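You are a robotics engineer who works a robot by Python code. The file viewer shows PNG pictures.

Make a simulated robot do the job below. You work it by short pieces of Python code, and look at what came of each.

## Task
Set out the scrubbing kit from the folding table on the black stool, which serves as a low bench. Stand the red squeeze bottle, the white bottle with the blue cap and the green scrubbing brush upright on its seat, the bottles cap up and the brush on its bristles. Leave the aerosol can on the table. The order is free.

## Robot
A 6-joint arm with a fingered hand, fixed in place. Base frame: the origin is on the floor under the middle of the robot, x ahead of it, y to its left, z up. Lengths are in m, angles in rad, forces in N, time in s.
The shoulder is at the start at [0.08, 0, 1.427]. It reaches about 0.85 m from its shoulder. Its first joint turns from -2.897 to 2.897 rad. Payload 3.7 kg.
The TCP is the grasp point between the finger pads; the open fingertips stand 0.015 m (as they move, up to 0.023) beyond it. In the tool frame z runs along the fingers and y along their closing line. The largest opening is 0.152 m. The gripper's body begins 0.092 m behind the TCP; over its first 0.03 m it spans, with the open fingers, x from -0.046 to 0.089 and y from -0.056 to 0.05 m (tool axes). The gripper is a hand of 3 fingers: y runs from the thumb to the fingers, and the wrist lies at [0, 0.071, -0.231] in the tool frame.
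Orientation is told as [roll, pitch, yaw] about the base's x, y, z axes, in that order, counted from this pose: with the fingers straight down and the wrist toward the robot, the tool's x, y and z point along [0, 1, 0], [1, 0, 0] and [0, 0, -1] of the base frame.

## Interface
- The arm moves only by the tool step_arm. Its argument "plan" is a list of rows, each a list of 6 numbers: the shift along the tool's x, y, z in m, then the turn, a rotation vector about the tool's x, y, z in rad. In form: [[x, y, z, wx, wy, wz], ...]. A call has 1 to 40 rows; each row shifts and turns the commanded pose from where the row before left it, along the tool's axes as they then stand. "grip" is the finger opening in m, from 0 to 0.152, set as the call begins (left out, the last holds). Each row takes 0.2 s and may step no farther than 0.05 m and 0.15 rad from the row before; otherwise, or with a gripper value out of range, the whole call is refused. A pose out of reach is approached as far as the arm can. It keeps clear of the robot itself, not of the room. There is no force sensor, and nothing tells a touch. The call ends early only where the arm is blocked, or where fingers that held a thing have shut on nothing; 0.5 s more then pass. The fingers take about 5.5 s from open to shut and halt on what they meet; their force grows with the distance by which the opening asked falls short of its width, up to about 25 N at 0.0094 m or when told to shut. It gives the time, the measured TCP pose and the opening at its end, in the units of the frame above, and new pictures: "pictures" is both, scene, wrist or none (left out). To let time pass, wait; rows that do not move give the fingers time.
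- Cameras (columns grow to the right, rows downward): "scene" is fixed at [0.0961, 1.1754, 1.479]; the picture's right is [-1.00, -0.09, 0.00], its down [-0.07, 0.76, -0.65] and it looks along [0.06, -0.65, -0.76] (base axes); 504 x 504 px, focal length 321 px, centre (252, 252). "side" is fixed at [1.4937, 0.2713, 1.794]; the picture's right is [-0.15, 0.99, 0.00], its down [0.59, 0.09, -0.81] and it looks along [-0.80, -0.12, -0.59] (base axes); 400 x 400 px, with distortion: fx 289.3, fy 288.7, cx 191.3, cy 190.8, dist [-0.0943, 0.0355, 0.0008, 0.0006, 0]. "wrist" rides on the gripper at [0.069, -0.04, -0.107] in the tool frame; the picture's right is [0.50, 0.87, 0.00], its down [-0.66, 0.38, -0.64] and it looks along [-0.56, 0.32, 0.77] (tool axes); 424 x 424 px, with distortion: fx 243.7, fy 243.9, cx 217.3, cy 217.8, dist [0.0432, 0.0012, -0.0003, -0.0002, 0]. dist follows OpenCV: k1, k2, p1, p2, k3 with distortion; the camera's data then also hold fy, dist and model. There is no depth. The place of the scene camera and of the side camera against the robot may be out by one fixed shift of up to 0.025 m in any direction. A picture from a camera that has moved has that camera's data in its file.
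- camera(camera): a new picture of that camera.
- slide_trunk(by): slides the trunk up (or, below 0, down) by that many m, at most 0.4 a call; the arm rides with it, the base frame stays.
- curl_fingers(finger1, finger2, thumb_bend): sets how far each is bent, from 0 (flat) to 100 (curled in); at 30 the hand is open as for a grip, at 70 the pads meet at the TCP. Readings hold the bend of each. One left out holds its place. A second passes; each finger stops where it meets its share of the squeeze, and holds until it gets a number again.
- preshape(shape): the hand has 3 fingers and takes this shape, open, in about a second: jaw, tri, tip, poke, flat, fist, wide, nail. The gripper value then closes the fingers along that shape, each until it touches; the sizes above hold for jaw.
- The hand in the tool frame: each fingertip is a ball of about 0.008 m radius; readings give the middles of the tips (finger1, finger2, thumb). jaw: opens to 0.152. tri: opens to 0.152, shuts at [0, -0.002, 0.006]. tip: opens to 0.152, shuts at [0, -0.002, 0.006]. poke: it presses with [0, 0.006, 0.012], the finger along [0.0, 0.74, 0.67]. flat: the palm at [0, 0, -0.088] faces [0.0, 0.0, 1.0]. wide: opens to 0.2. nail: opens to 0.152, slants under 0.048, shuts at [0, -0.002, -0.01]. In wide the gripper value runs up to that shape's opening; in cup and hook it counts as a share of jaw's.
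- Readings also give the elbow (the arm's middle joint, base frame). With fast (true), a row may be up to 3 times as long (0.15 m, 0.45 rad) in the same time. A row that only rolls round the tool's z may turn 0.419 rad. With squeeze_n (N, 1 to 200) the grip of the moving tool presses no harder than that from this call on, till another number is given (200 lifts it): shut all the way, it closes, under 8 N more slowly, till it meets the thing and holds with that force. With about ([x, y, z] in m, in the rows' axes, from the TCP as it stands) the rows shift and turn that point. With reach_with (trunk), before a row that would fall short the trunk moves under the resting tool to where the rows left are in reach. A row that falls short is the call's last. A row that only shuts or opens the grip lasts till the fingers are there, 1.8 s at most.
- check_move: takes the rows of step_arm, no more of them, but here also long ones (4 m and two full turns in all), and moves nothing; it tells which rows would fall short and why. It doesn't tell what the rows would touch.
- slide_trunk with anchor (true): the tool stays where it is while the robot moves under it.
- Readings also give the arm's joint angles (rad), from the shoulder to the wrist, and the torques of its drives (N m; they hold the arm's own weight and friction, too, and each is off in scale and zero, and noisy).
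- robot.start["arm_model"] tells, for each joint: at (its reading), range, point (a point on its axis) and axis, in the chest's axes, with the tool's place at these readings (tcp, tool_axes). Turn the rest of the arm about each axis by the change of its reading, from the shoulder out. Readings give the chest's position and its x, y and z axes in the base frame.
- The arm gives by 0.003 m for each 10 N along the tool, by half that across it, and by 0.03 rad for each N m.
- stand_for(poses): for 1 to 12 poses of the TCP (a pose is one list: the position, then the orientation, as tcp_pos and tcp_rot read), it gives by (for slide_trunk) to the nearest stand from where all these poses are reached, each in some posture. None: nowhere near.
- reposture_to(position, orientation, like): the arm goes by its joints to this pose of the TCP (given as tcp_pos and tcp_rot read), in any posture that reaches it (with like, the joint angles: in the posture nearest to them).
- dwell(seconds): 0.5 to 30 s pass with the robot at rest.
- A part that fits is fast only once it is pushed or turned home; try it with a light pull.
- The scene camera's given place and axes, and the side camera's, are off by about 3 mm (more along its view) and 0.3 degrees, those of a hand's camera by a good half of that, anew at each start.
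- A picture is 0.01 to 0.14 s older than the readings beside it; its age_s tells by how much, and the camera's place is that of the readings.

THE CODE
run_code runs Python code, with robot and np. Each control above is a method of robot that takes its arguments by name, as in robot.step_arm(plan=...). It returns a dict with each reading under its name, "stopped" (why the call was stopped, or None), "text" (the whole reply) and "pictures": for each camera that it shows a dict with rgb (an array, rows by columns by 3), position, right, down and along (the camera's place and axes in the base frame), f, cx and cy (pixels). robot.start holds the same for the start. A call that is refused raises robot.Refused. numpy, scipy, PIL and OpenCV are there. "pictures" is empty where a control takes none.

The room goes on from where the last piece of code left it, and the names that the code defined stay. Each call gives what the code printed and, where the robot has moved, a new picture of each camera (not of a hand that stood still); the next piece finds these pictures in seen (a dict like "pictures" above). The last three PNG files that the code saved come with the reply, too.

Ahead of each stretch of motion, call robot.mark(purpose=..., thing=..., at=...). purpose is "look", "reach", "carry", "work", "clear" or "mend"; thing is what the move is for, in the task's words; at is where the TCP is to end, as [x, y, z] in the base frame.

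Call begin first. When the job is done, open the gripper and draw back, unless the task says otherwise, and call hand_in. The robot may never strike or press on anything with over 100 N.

Request:
begin()

```text
The code runs in /workdir/runs/start0.
t: 0.0
tcp_pos: [0.0593, 0.4295, 0.9987]
tcp_rot: [0.0, 0.001, -0.002]
grip_width: 0.1518
shape: jaw
bend: [30.0, 30.0, 30.0]
fingertips: [[0.0729, 0.0414, 0.0064], [-0.0725, 0.0426, 0.0061], [-0.0004, -0.0844, 0.0067]]
joint angles: [-1.454, 0.466, 0.0, 1.595, 0.784, -2.011, 1.82]
joint torques: [0.05, 11.72, 0.55, 4.21, 0.58, 0.19, 0.09]
elbow: [0.098, 0.1851, 1.1367]
trunk travel left (down, up): [-0.787, 0.053]
chest position: [0.0009, -0.0001, 1.4281]
chest axes: [[1.0, -0.0002, 0.0], [0.0002, 1.0, -0.0001], [0.0, 0.0001, 1.0]]
at 0 s; pictures: scene, wrist, side
```

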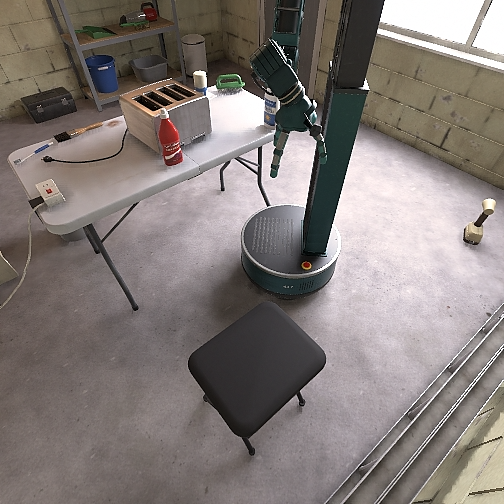

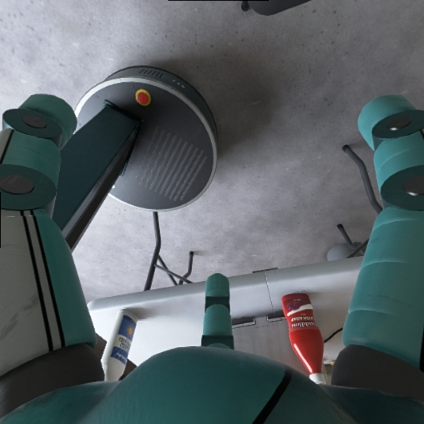

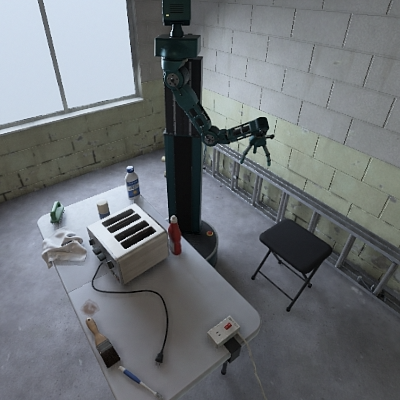

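```python
from PIL import Image
import cv2, json
S=robot.start
print(S.keys())
print(S['text'])
print(S['arm_model'])
for k,p in S['pictures'].items():
    print(k,{a:(b if a!='rgb' else b.shape) for a,b in p.items()})
def crop(p,box,name,s=5):
    im=Image.fromarray(p['rgb'] if isinstance(p,dict) else p).crop(box)
    im=im.resize((im.width*s,im.height*s),Image.BICUBIC); im.save(name)
crop(S['pictures']['scene'],(140,50,320,190),'a.png',6)
crop(S['pictures']['side'],(30,150,210,290),'b.png',6)
crop(S['pictures']['wrist'],(0,0,424,424),'c.png',3)
```

```text
dict_keys(['stopped', 'text', 't', 'tcp_pos', 'tcp_rot', 'grip_width', 'shape', 'bend', 'fingertips', 'joint angles', 'joint torques', 'elbow', 'trunk travel left (down, up)', 'chest position', 'chest axes', 'pictures', 'arm_model'])
t: 0.0
tcp_pos: [0.0593, 0.4295, 0.9987]
tcp_rot: [0.0, 0.001, -0.002]
grip_width: 0.1518
shape: jaw
bend: [30.0, 30.0, 30.0]
fingertips: [[0.0729, 0.0414, 0.0064], [-0.0725, 0.0426, 0.0061], [-0.0004, -0.0844, 0.0067]]
joint angles: [-1.454, 0.466, 0.0, 1.595, 0.784, -2.011, 1.82]
joint torques: [0.05, 11.72, 0.55, 4.21, 0.58, 0.19, 0.09]
elbow: [0.098, 0.1851, 1.1367]
trunk travel left (down, up): [-0.787, 0.053]
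chest position: [0.0009, -0.0001, 1.4281]
chest axes: [[1.0, -0.0002, 0.0], [0.0002, 1.0, -0.0001], [0.0, 0.0001, 1.0]]
{'at': [-1.45421, 0.4653, 0.0, 1.59506, 0.78348, -2.0101, 1.8209], 'range': [[-2.86234, 2.86234], [-1.15192, 2.16421], [0.0, 0.0], [0.03491, 2.56563], [-2.86234, 2.86234], [-2.00713, 0.95993], [-3.00197, 3.00197]], 'point': [[0.08, -0.0002, 0.0983], [0.08, -0.0002, 0.0001], [0.0854, 0.0454, -0.0914], [0.1015, 0.1831, -0.2892], [0.112, 0.2728, -0.2807], [0.1302, 0.4288, -0.197], [0.0852, 0.4289, -0.2506]], 'axis': [[0.0, 0.0001, -1.0], [0.9932, -0.1163, 0.0], [0.0, 0.0, 0.0], [0.9932, -0.1163, 0.0], [0.1026, 0.8764, 0.4704], [0.7422, 0.2474, -0.6228], [-0.643, 0.0012, -0.7658]], 'slides': [False, False, False, False, False, False, False], 'tcp': [0.0595, 0.4291, -0.4276], 'tool_axes': [[0.0009, 1.0, 0.0008], [1.0, -0.0009, -0.0003], [-0.0003, 0.0008, -1.0]]}
scene {'position': array([0.0961, 1.1754, 1.479 ]), 'right': array([-0.9957, -0.0931,  0.    ]), 'down': array([-0.0707,  0.7561, -0.6506]), 'along': array([ 0.0606, -0.6478, -0.7594]), 'f': 321.2, 'cx': 252.0, 'cy': 252.0, 'age_s': 0.103, 'rgb': (504, 504, 3)}
wrist {'position': array([0.0211, 0.4979, 1.1057]), 'right': array([ 0.8664,  0.4995, -0.    ]), 'down': array([ 0.3826, -0.6637,  0.6427]), 'along': array([ 0.321 , -0.5568, -0.7661]), 'f': 243.7, 'cx': 217.3, 'cy': 217.8, 'fy': 243.9, 'dist': array([ 0.0432,  0.0012, -0.0003, -0.0002,  0.    ]), 'model': 'radial', 'age_s': 0.108, 'rgb': (424, 424, 3)}
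side {'position': array([1.4937, 0.2713, 1.794 ]), 'right': array([-0.151 ,  0.9885,  0.    ]), 'down': array([ 0.5865,  0.0896, -0.805 ]), 'along': array([-0.7957, -0.1215, -0.5933]), 'f': 289.3, 'cx': 191.3, 'cy': 190.8, 'fy': 288.7, 'dist': array([-0.0943,  0.0355,  0.0008,  0.0006,  0.    ]), 'model': 'radial', 'age_s': 0.104, 'rgb': (400, 400, 3)}
at 0 s; pictures: a.png, b.png, c.png
```

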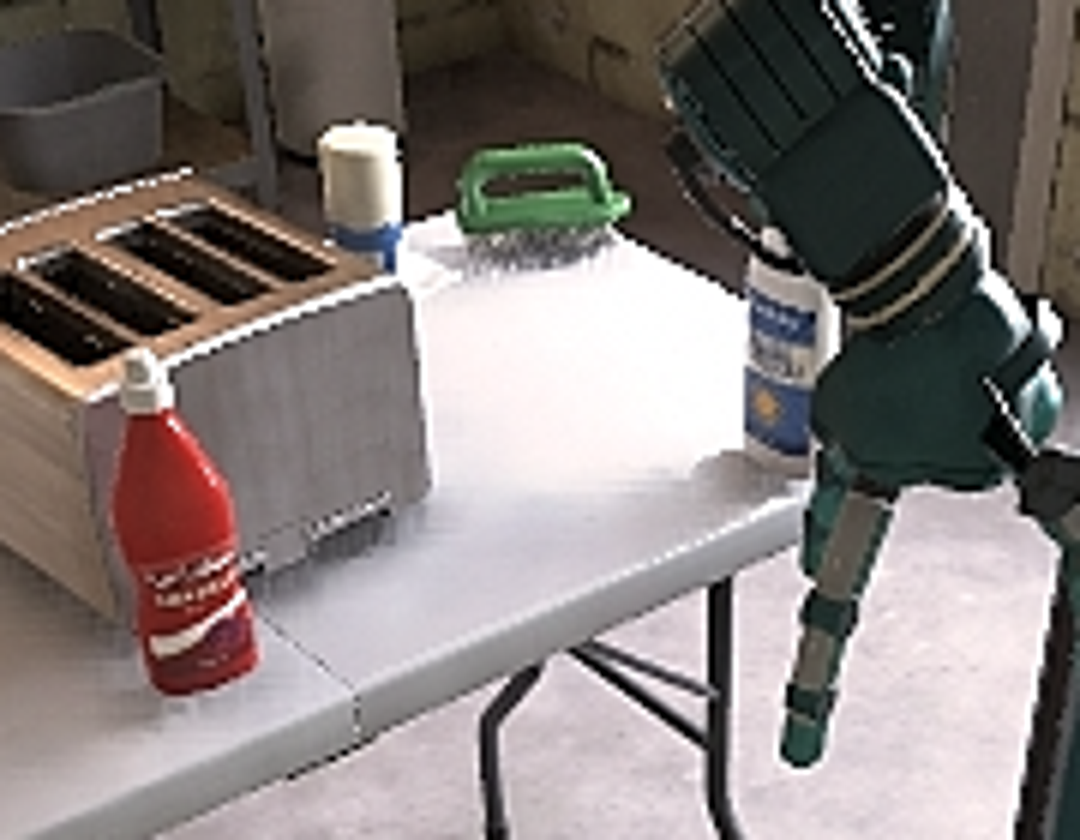

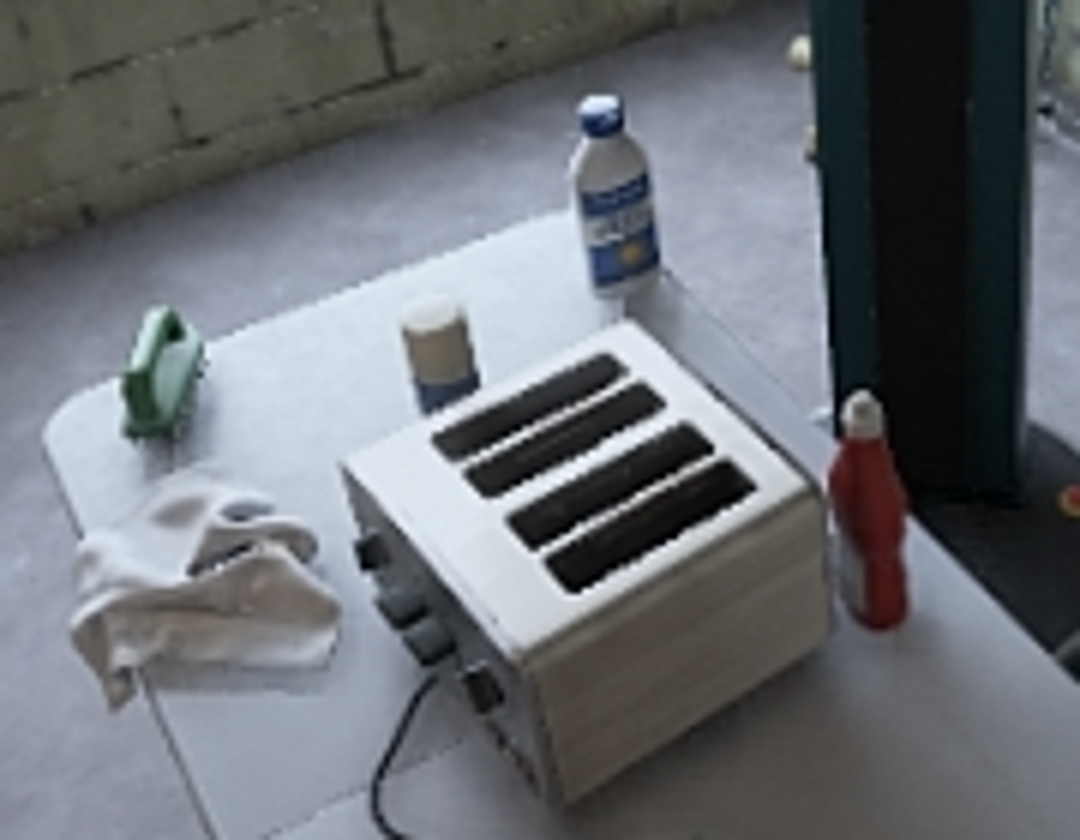

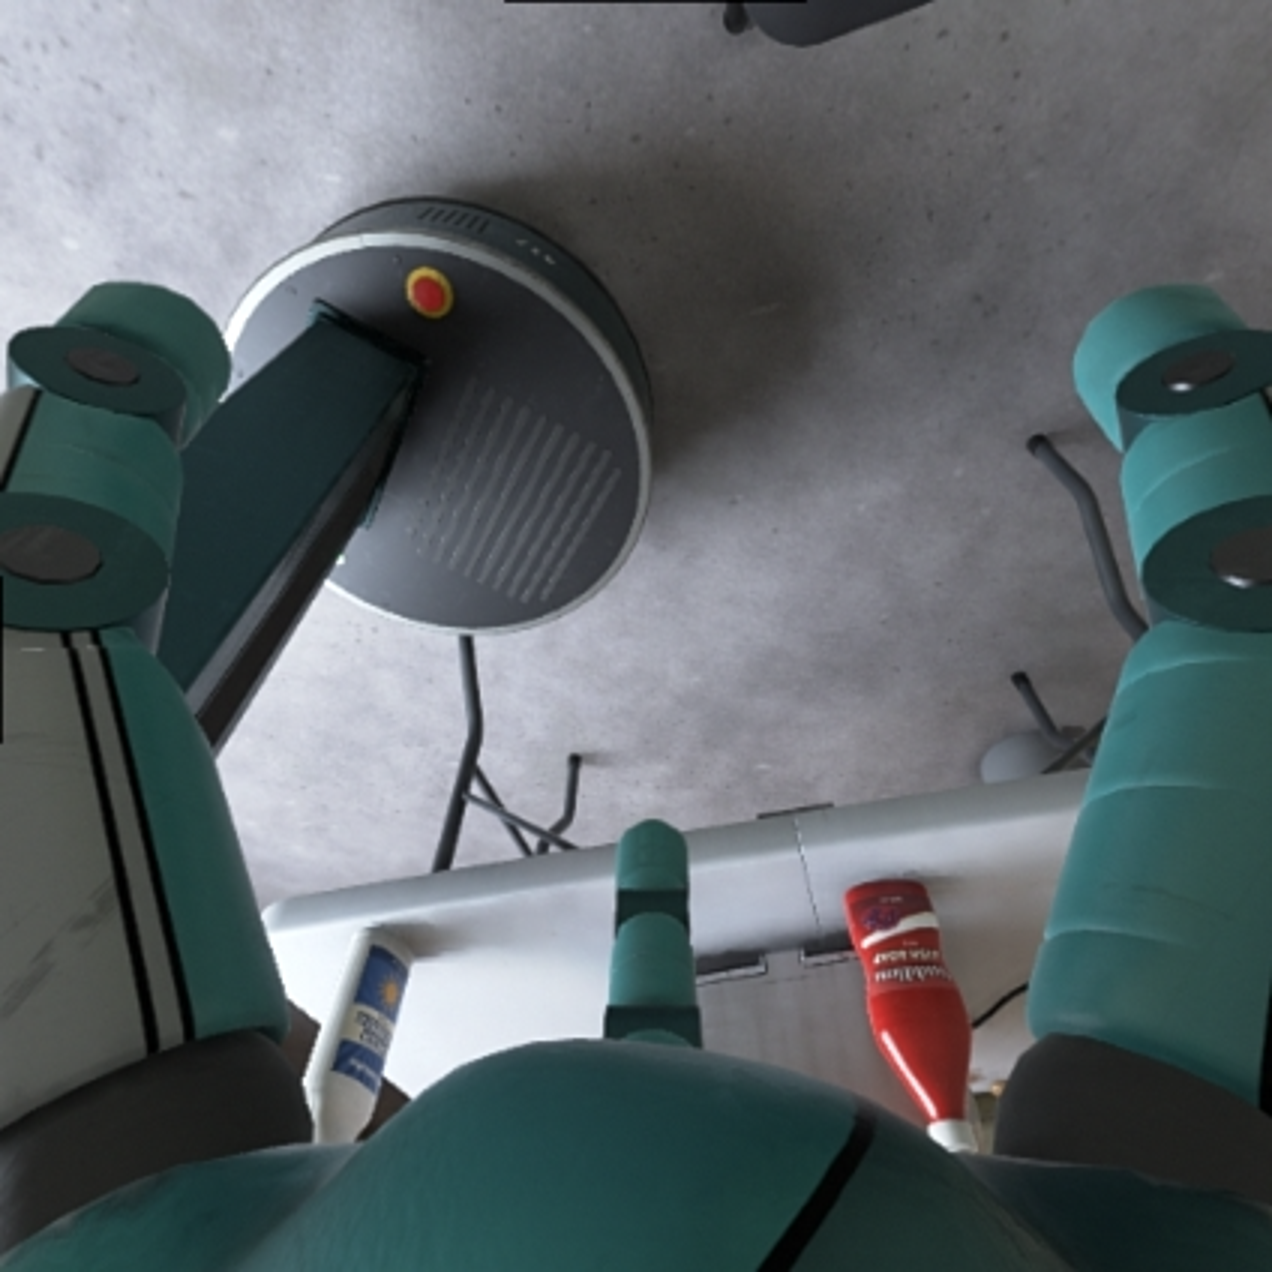

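```python
from PIL import ImageDraw
P0=S['pictures']
def K_(p):
    return np.array([[p['f'],0,p['cx']],[0,p.get('fy',p['f']),p['cy']],[0,0,1.]]), np.array(p.get('dist',np.zeros(5)),float)
def R_(p):
    M=np.array([p['right'],p['down'],p['along']],float)
    u,s,vt=np.linalg.svd(M); return u@vt
def ray(p,uv):
    K,d=K_(p)
    n=cv2.undistortPoints(np.array([[uv]],float),K,d)[0,0]
    v=R_(p).T@np.array([n[0],n[1],1]); return np.array(p['position'],float),v/np.linalg.norm(v)
def proj(p,X):
    K,d=K_(p); X=np.atleast_2d(X).astype(float)
    c=(X-p['position'])@R_(p).T
    return cv2.projectPoints(c,np.zeros(3),np.zeros(3),K,d)[0][:,0,:]
def tri(*obs):
    A=np.zeros((3,3));b=np.zeros(3);rs=[]
    for p,uv in obs:
        o,v=ray(p,uv);M=np.eye(3)-np.outer(v,v);A+=M;b+=M@o;rs.append((o,M))
    X=np.linalg.solve(A,b)
    return X.round(4),[round(float(np.linalg.norm(M@(X-o))),4) for o,M in rs]
def onz(p,uv,z):
    o,v=ray(p,uv); return (o+v*(z-o[2])/v[2]).round(4)
def zoom(p,box,name,s=8,step=10,pts=None,gam=1.0,lines=None):
    rgb=p['rgb']
    if gam!=1: rgb=(255*(rgb/255.)**gam).astype(np.uint8)
    im=Image.fromarray(rgb).crop(box); im=im.resize((im.width*s,im.height*s),Image.BICUBIC)
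    d=ImageDraw.Draw(im)
    # coordinates: pixel-edge convention (pixel i spans i..i+1)
    for x in range((box[0]//step+1)*step,box[2],step):
        d.line([((x-box[0])*s,0),((x-box[0])*s,8)],fill=(255,255,0)); d.text(((x-box[0])*s+2,8),str(x),fill=(255,255,0))
        for y in range((box[1]//step+1)*step,box[3],step):
            X,Y=(x-box[0])*s,(y-box[1])*s; d.ellipse([X-1,Y-1,X+1,Y+1],fill=(255,255,0))
    for y in range((box[1]//step+1)*step,box[3],step):
        d.line([(0,(y-box[1])*s),(8,(y-box[1])*s)],fill=(255,255,0)); d.text((10,(y-box[1])*s-5),str(y),fill=(255,255,0))
    if pts is not None:
        for u,v in proj(p,pts):
            X,Y=(u-box[0])*s,(v-box[1])*s; d.ellipse([X-2,Y-2,X+2,Y+2],fill=(255,0,255))
    if lines is not None:
        for L in lines:
            q=proj(p,L); d.line([((u-box[0])*s,(v-box[1])*s) for u,v in q],fill=(0,255,255))
    if name: im.save(name)
    return im
zoom(P0['scene'],(170,280,340,470),'a.png',6,gam=0.7)
zoom(P0['side'],(235,205,345,325),'b.png',9,gam=0.6)
zoom(P0['side'],(190,100,290,250),'c.png',7,gam=0.6)
```

```text
at 0 s; pictures: a.png, b.png, c.png
```

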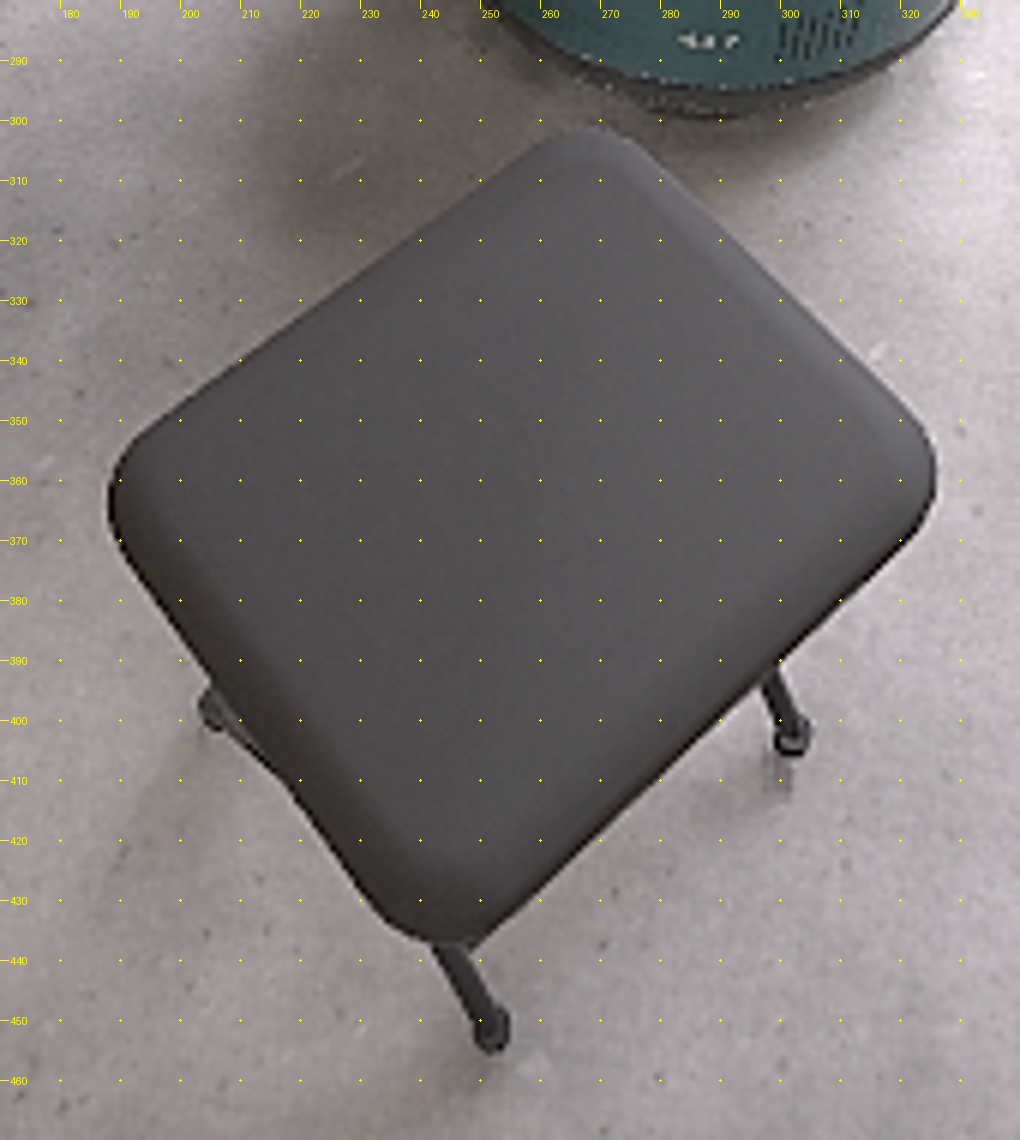

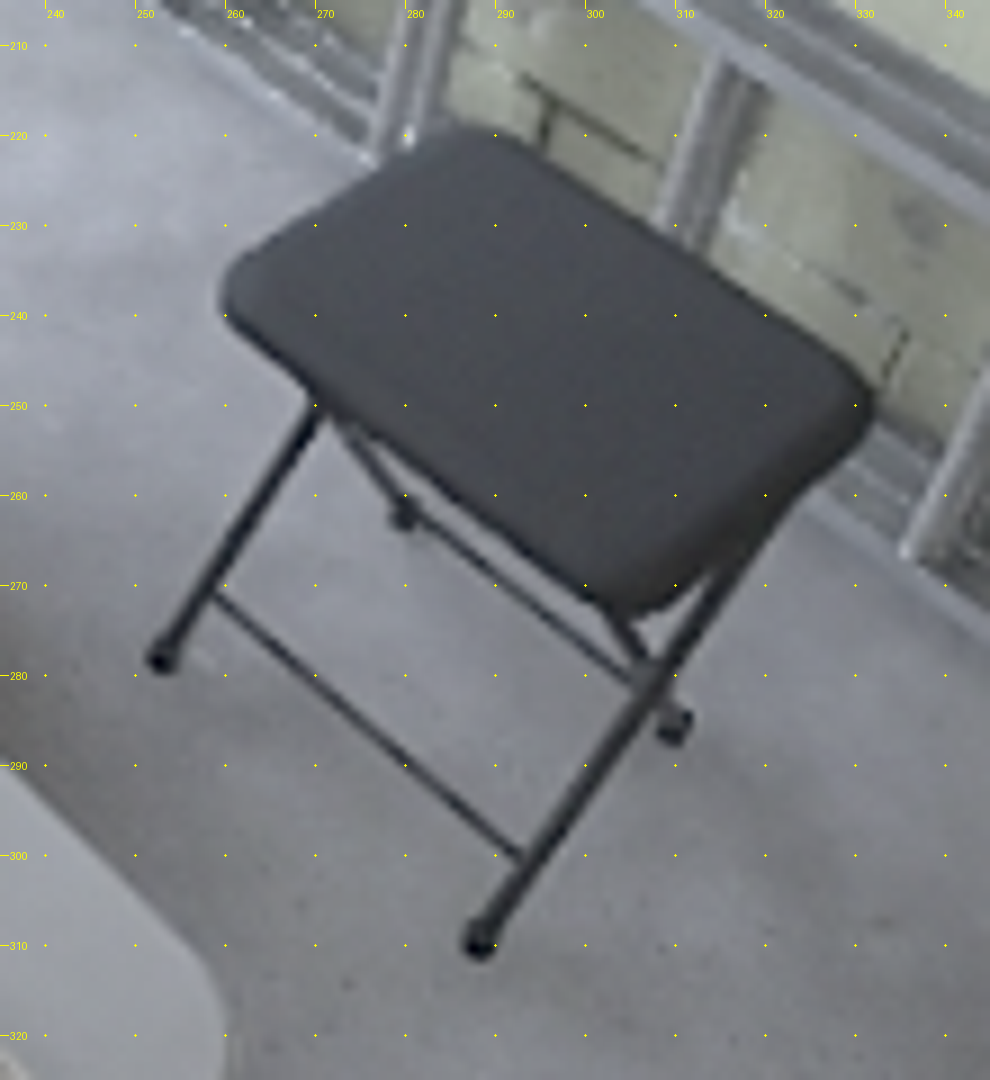

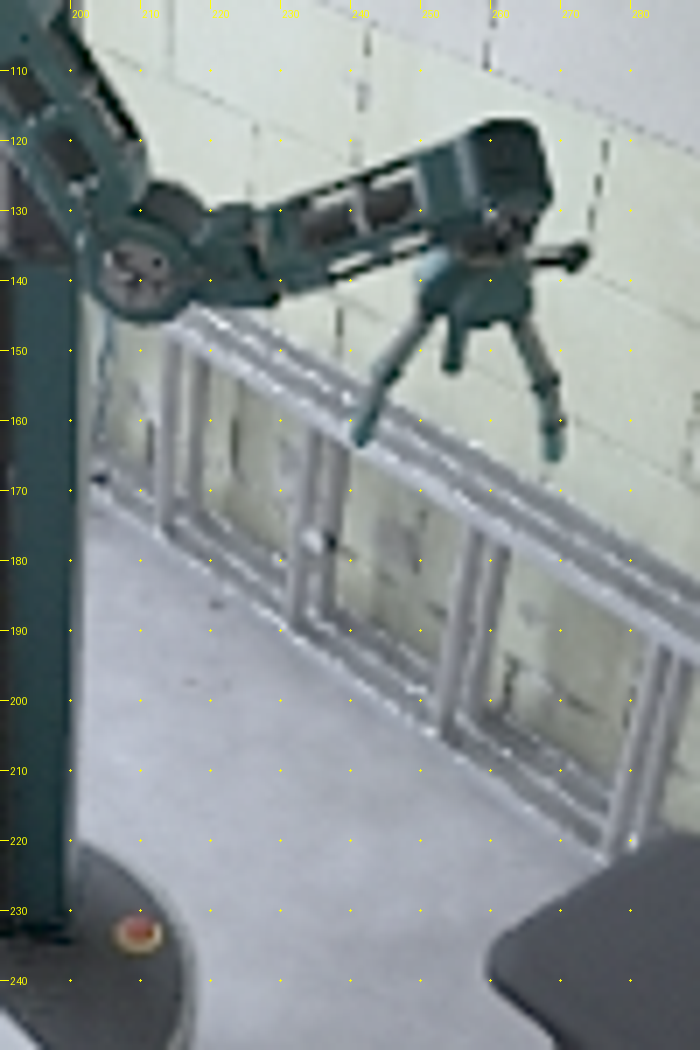

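```python
from scipy.spatial.transform import Rotation as Rot, Slerp
R0=np.array([[0,1,0],[1,0,0],[0,0,-1.]]).T
def rpy2R(r): return Rot.from_euler('xyz',r).as_matrix()@R0
def R2rpy(R): return Rot.from_matrix(R@R0.T).as_euler('xyz')
def tips(r): return np.array(r['tcp_pos'])+np.array(r['fingertips'])@rpy2R(r['tcp_rot']).T
T=tips(S);print(T)
for k in P0: print(k,proj(P0[k],T))
zoom(P0['scene'],(255,110,340,190),'a.png',12,gam=0.7,pts=T,step=5)
zoom(P0['side'],(230,130,285,175),'b.png',18,gam=0.6,pts=T,step=5)
zoom(P0['wrist'],(0,0,424,424),'c.png',3,pts=T,step=20)
```

```text
[[ 0.1008393   0.50231707  0.9922586 ]
 [ 0.10174879  0.35691496  0.9925574 ]
 [-0.02510729  0.42926881  0.9920844 ]]
scene [[275.09735582 175.25113478]
 [277.19293658 143.93870265]
 [324.21659767 161.3135644 ]]
wrist [[379.2213435  114.68734135]
 [216.59752908 284.00563282]
 [ 48.71676408 115.2570796 ]]
side [[272.22936084 163.05407201]
 [245.30543923 160.90945328]
 [257.83814926 151.01232357]]
at 0 s; pictures: a.png, b.png, c.png
```

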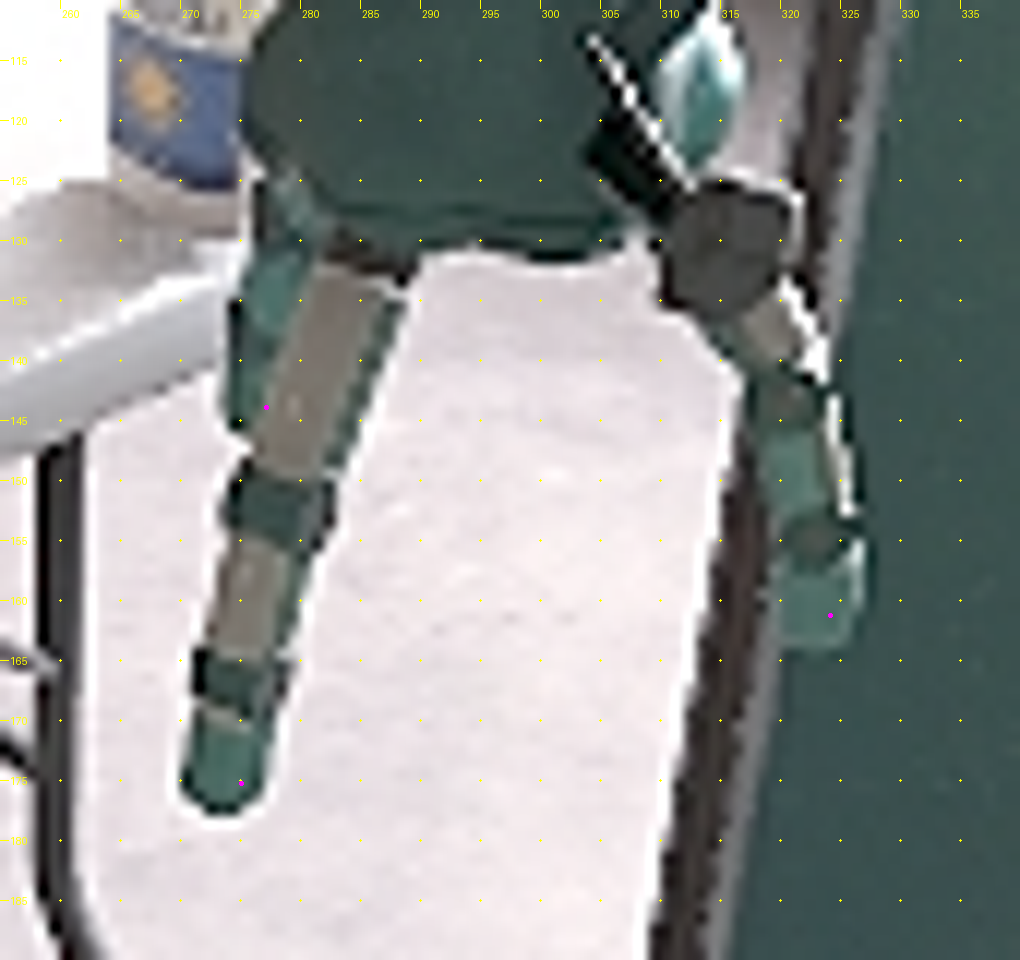

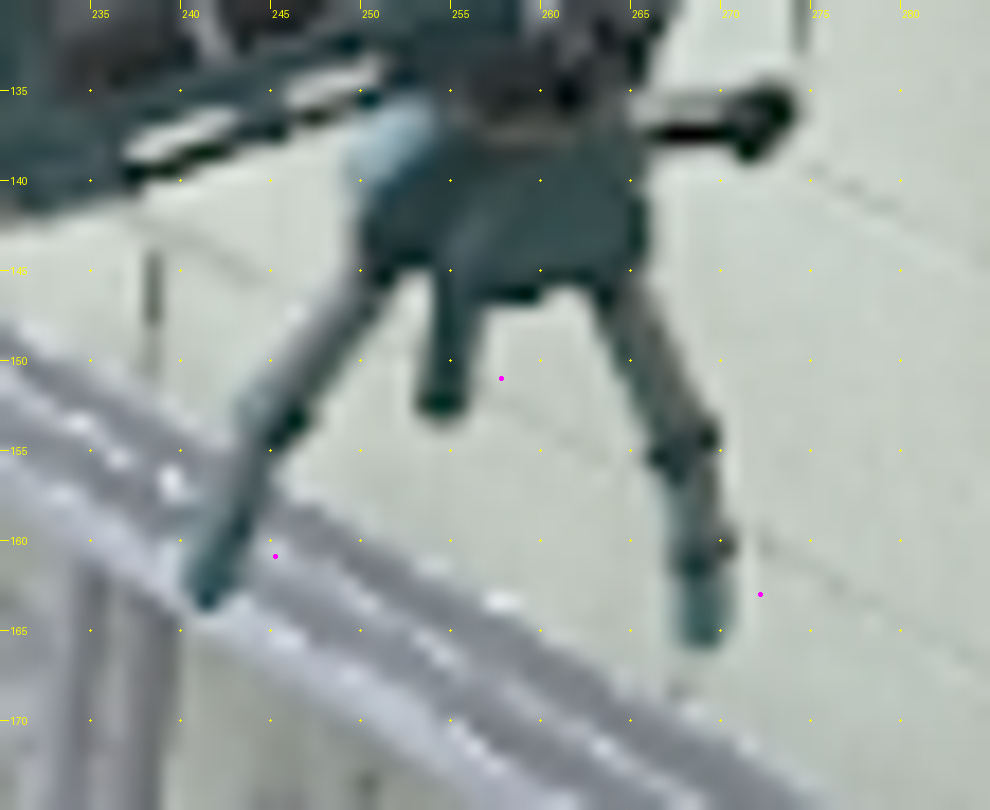

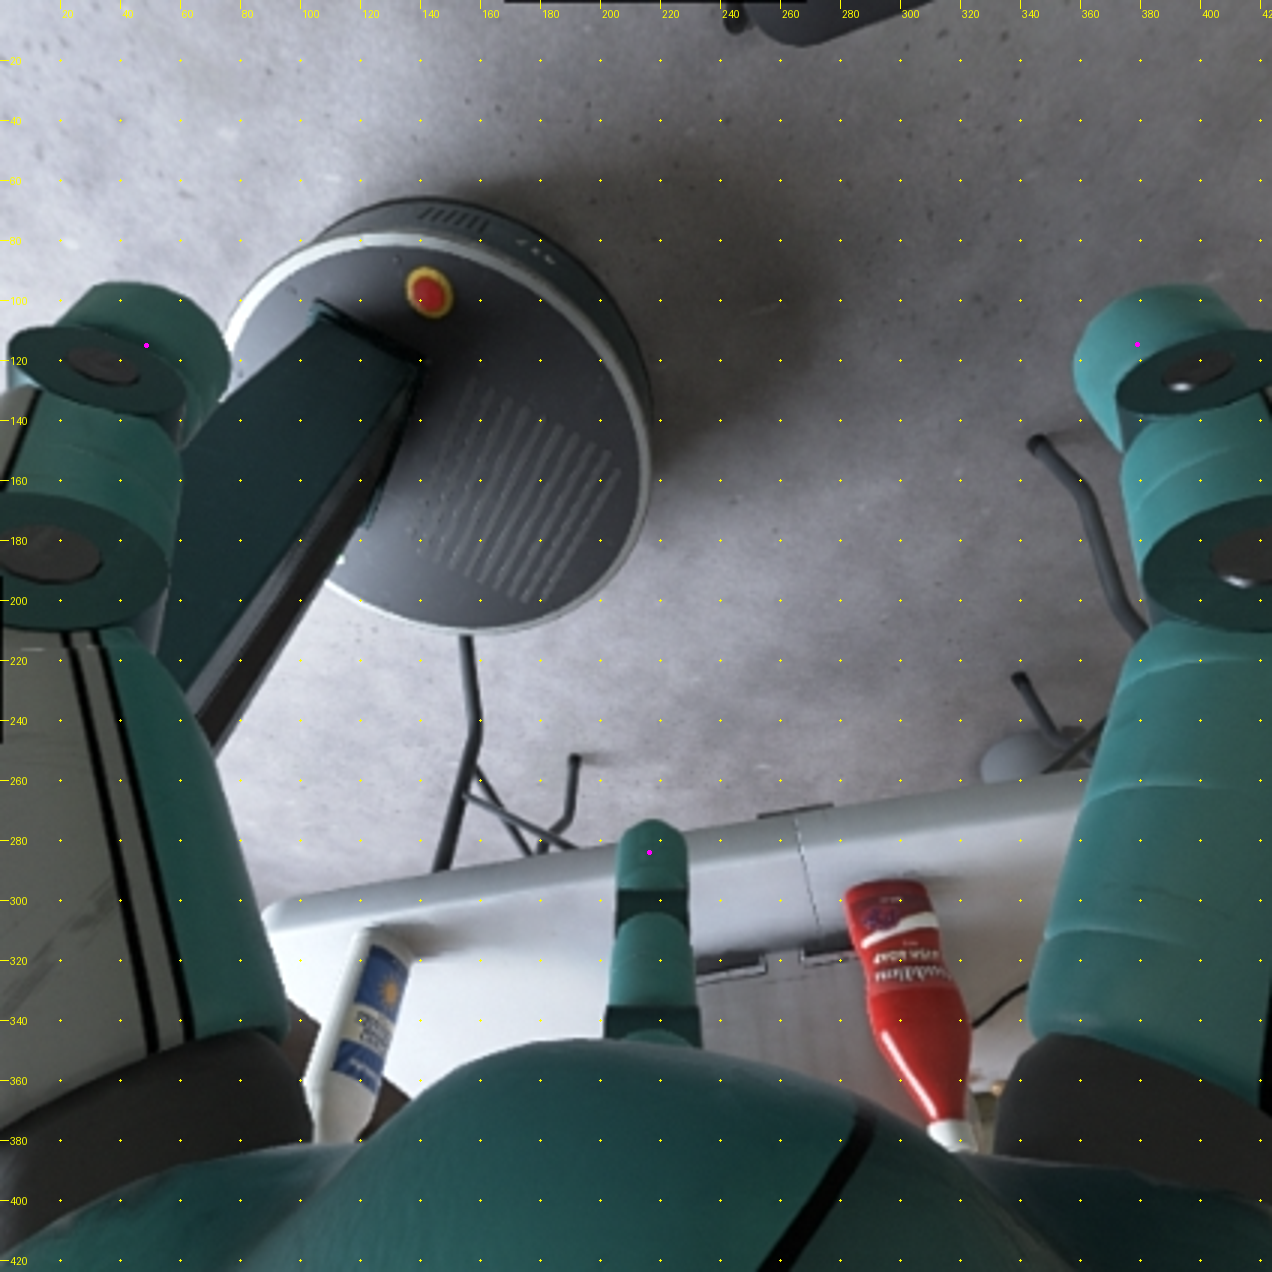

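```python
zoom(P0['scene'],(145,95,215,180),'a.png',13,step=5)
zoom(P0['side'],(145,200,225,275),'b.png',14,gam=0.7,step=5)
zoom(P0['wrist'],(225,255,345,390),'c.png',8,step=5)
```

```text
at 0 s; pictures: a.png, b.png, c.png
```

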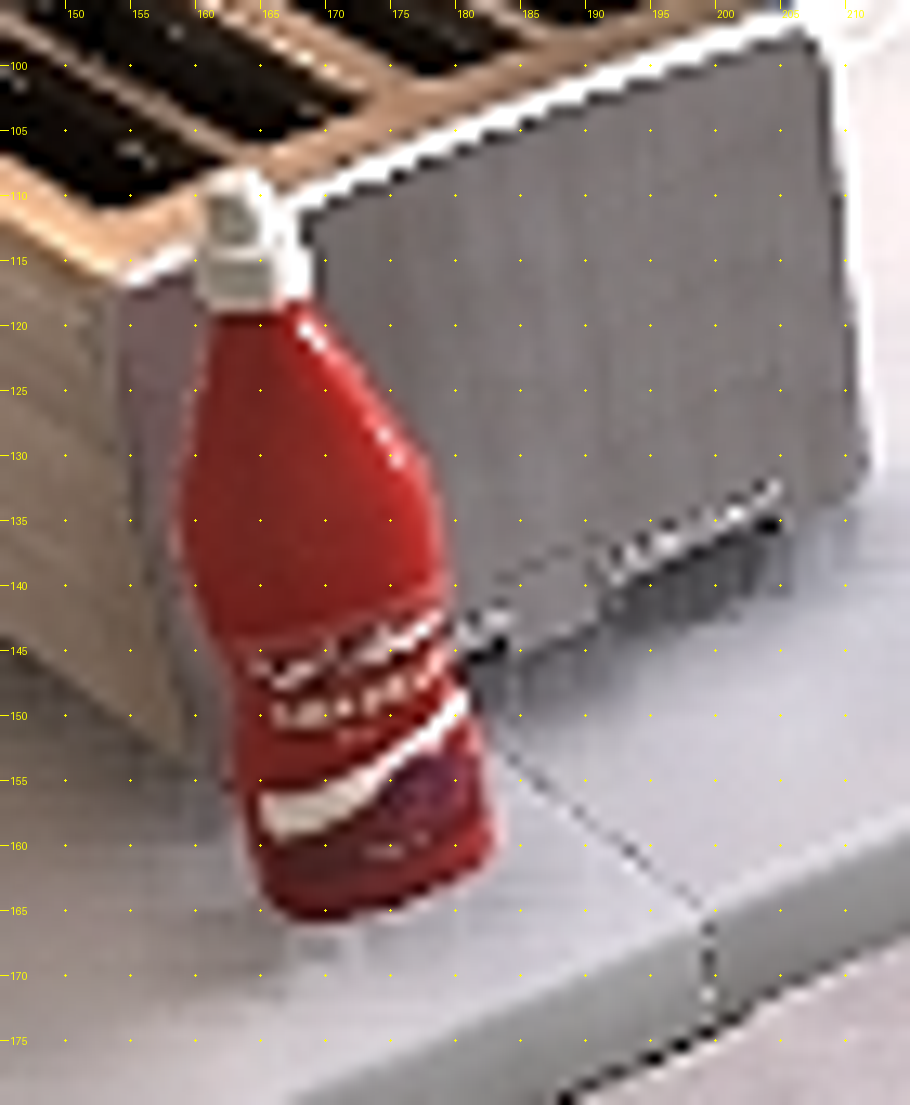

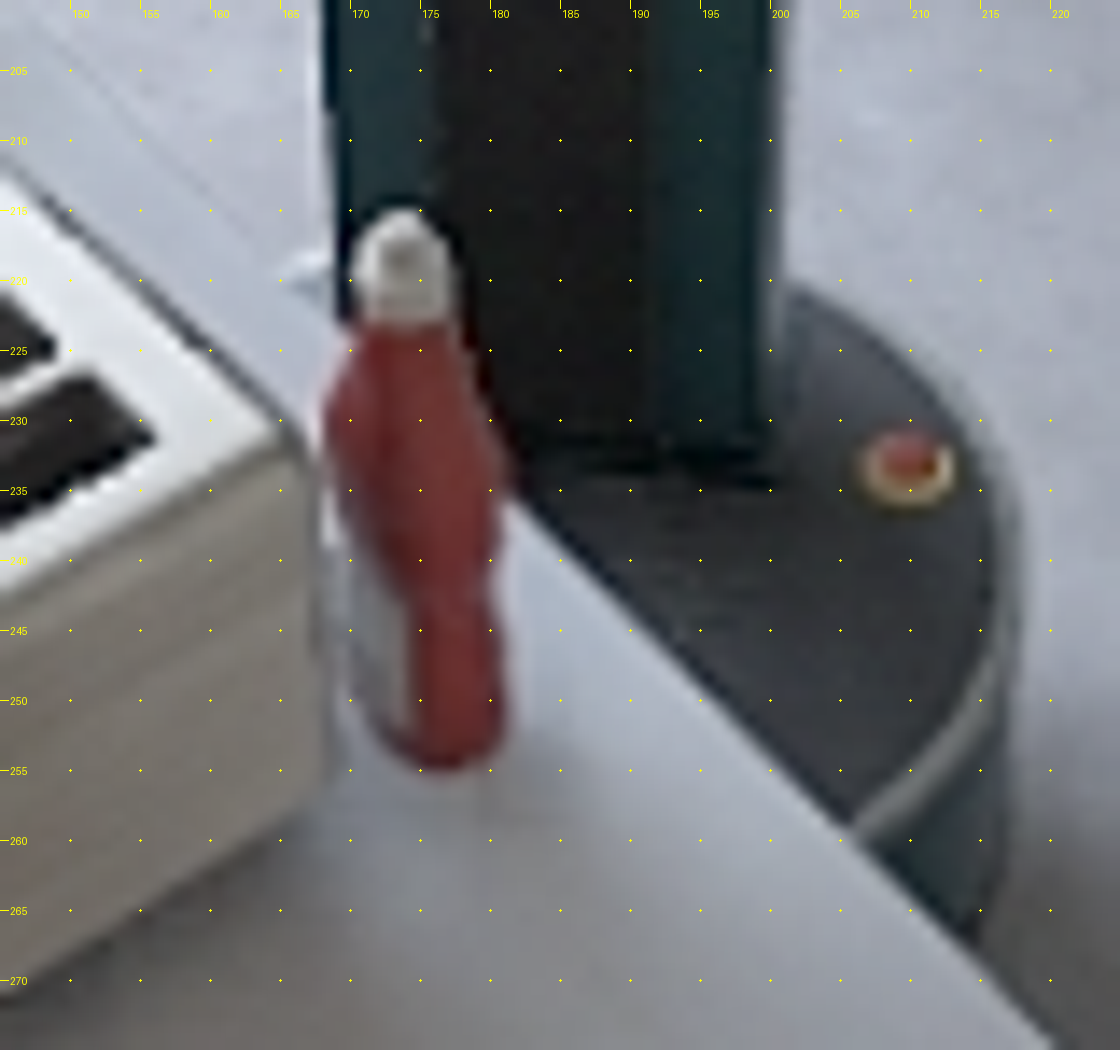

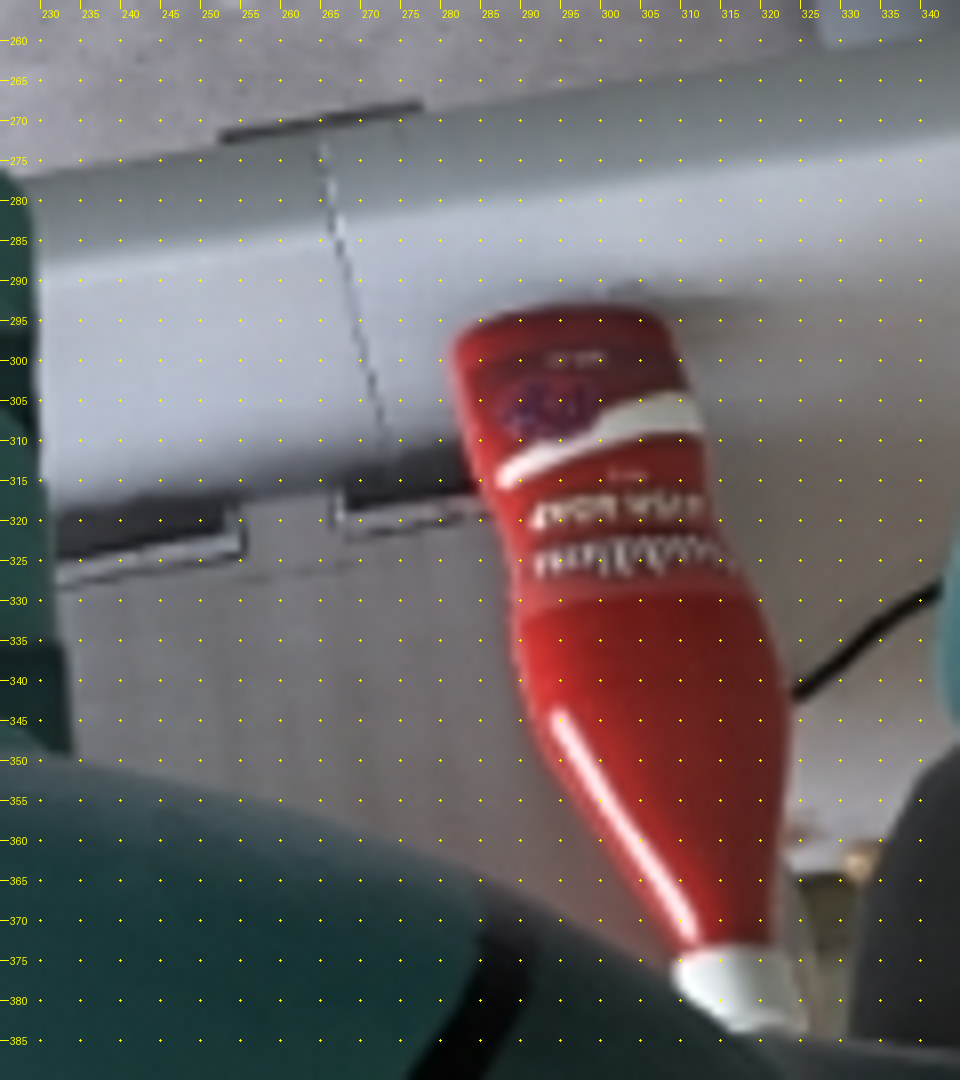

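```python
zoom(P0['scene'],(185,62,290,140),'a.png',11,step=5)
zoom(P0['side'],(35,158,150,235),'b.png',11,gam=0.8,step=5)
zoom(P0['wrist'],(80,240,205,390),'c.png',7,step=5)
```

```text
at 0 s; pictures: a.png, b.png, c.png
```

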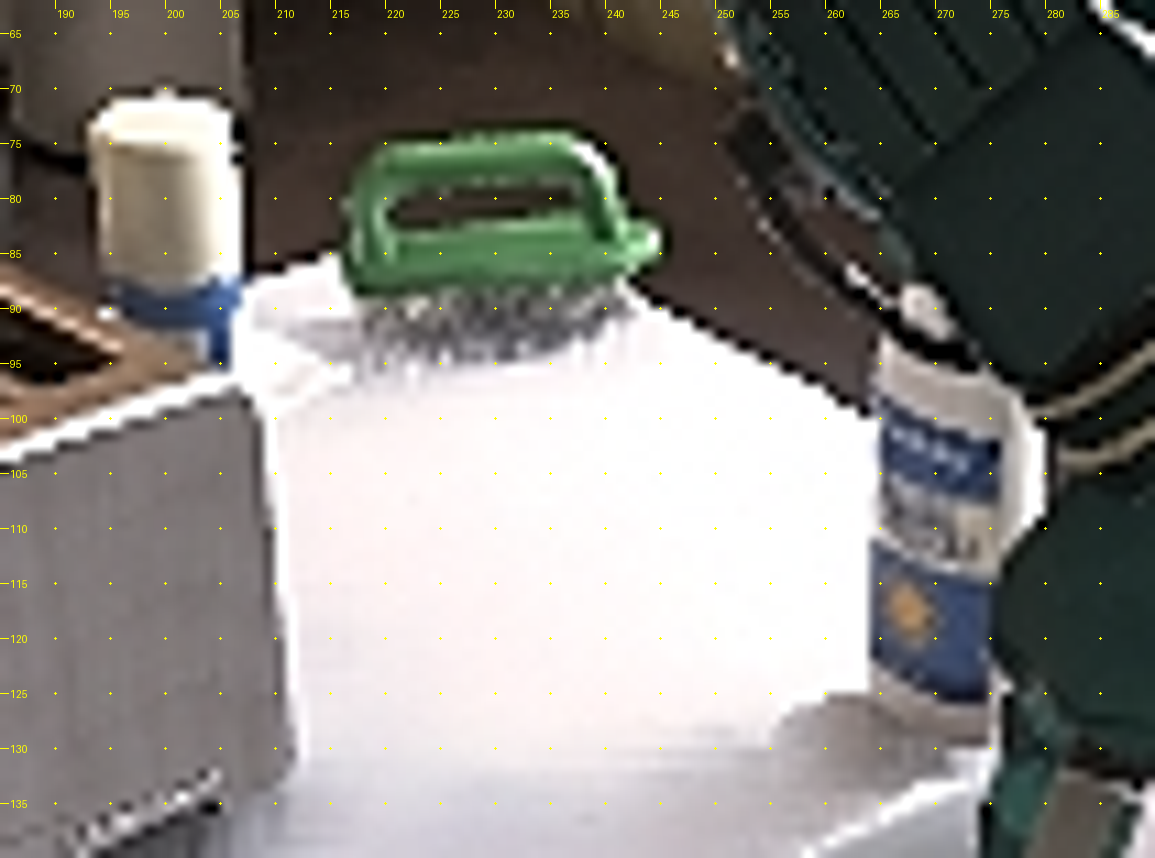

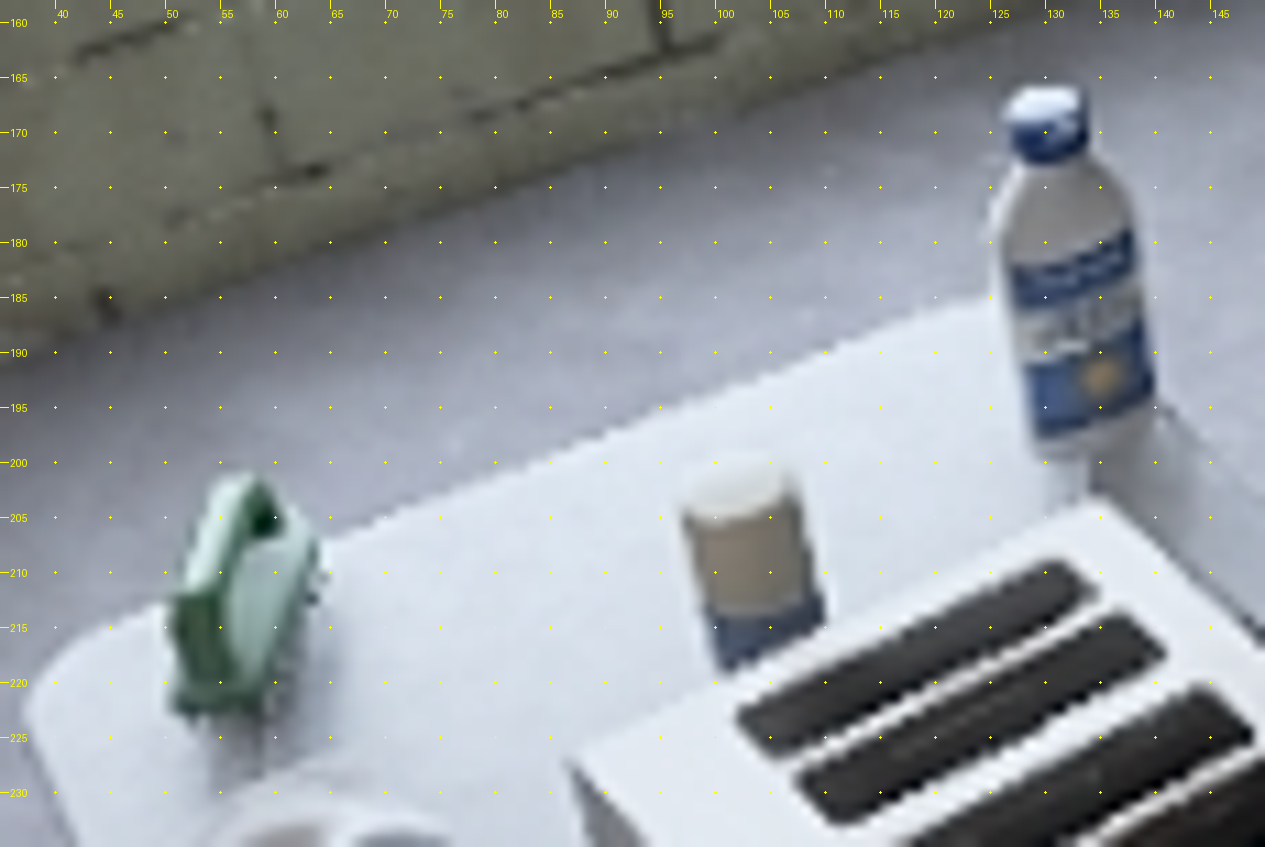

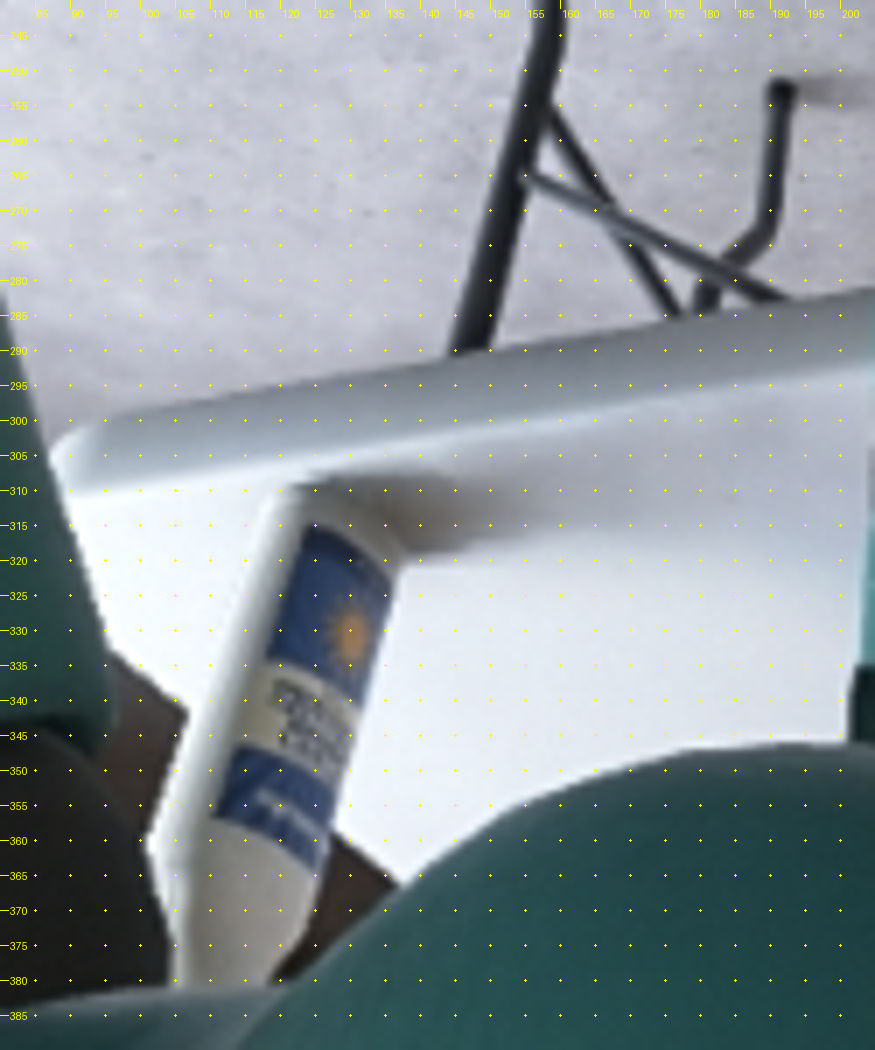

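```python
def sheet(items,name,cols=4,s=10,h=14):
    ims=[]
    for p,(u,v) in items:
        ims.append(zoom(p,(u-h,v-h,u+h,v+h),None,s,step=5,gam=0.8))
    w=2*h*s; rows=(len(ims)+cols-1)//cols
    o=Image.new('RGB',(cols*(w+4),rows*(w+4)))
    for i,im in enumerate(ims): o.paste(im,((i%cols)*(w+4),(i//cols)*(w+4)))
    o.save(name)
sc,sd,wr=P0['scene'],P0['side'],P0['wrist']
sheet([(sc,(306,265)),(wr,(143,98)),(sc,(135,307)),(wr,(346,148)),(sc,(222,189)),(sd,(224,370)),(sc,(48,190)),(sd,(227,326)),(sc,(46,158)),(sd,(160,358)),(wr,(245,14)),(sc,(206,399))],'a.png')
zoom(sc,(110,70,220,160),'b.png',10,step=5)
zoom(sd,(78,195,178,290),'c.png',10,step=5,gam=.8)
```

```text
at 0 s; pictures: a.png, b.png, c.png
```

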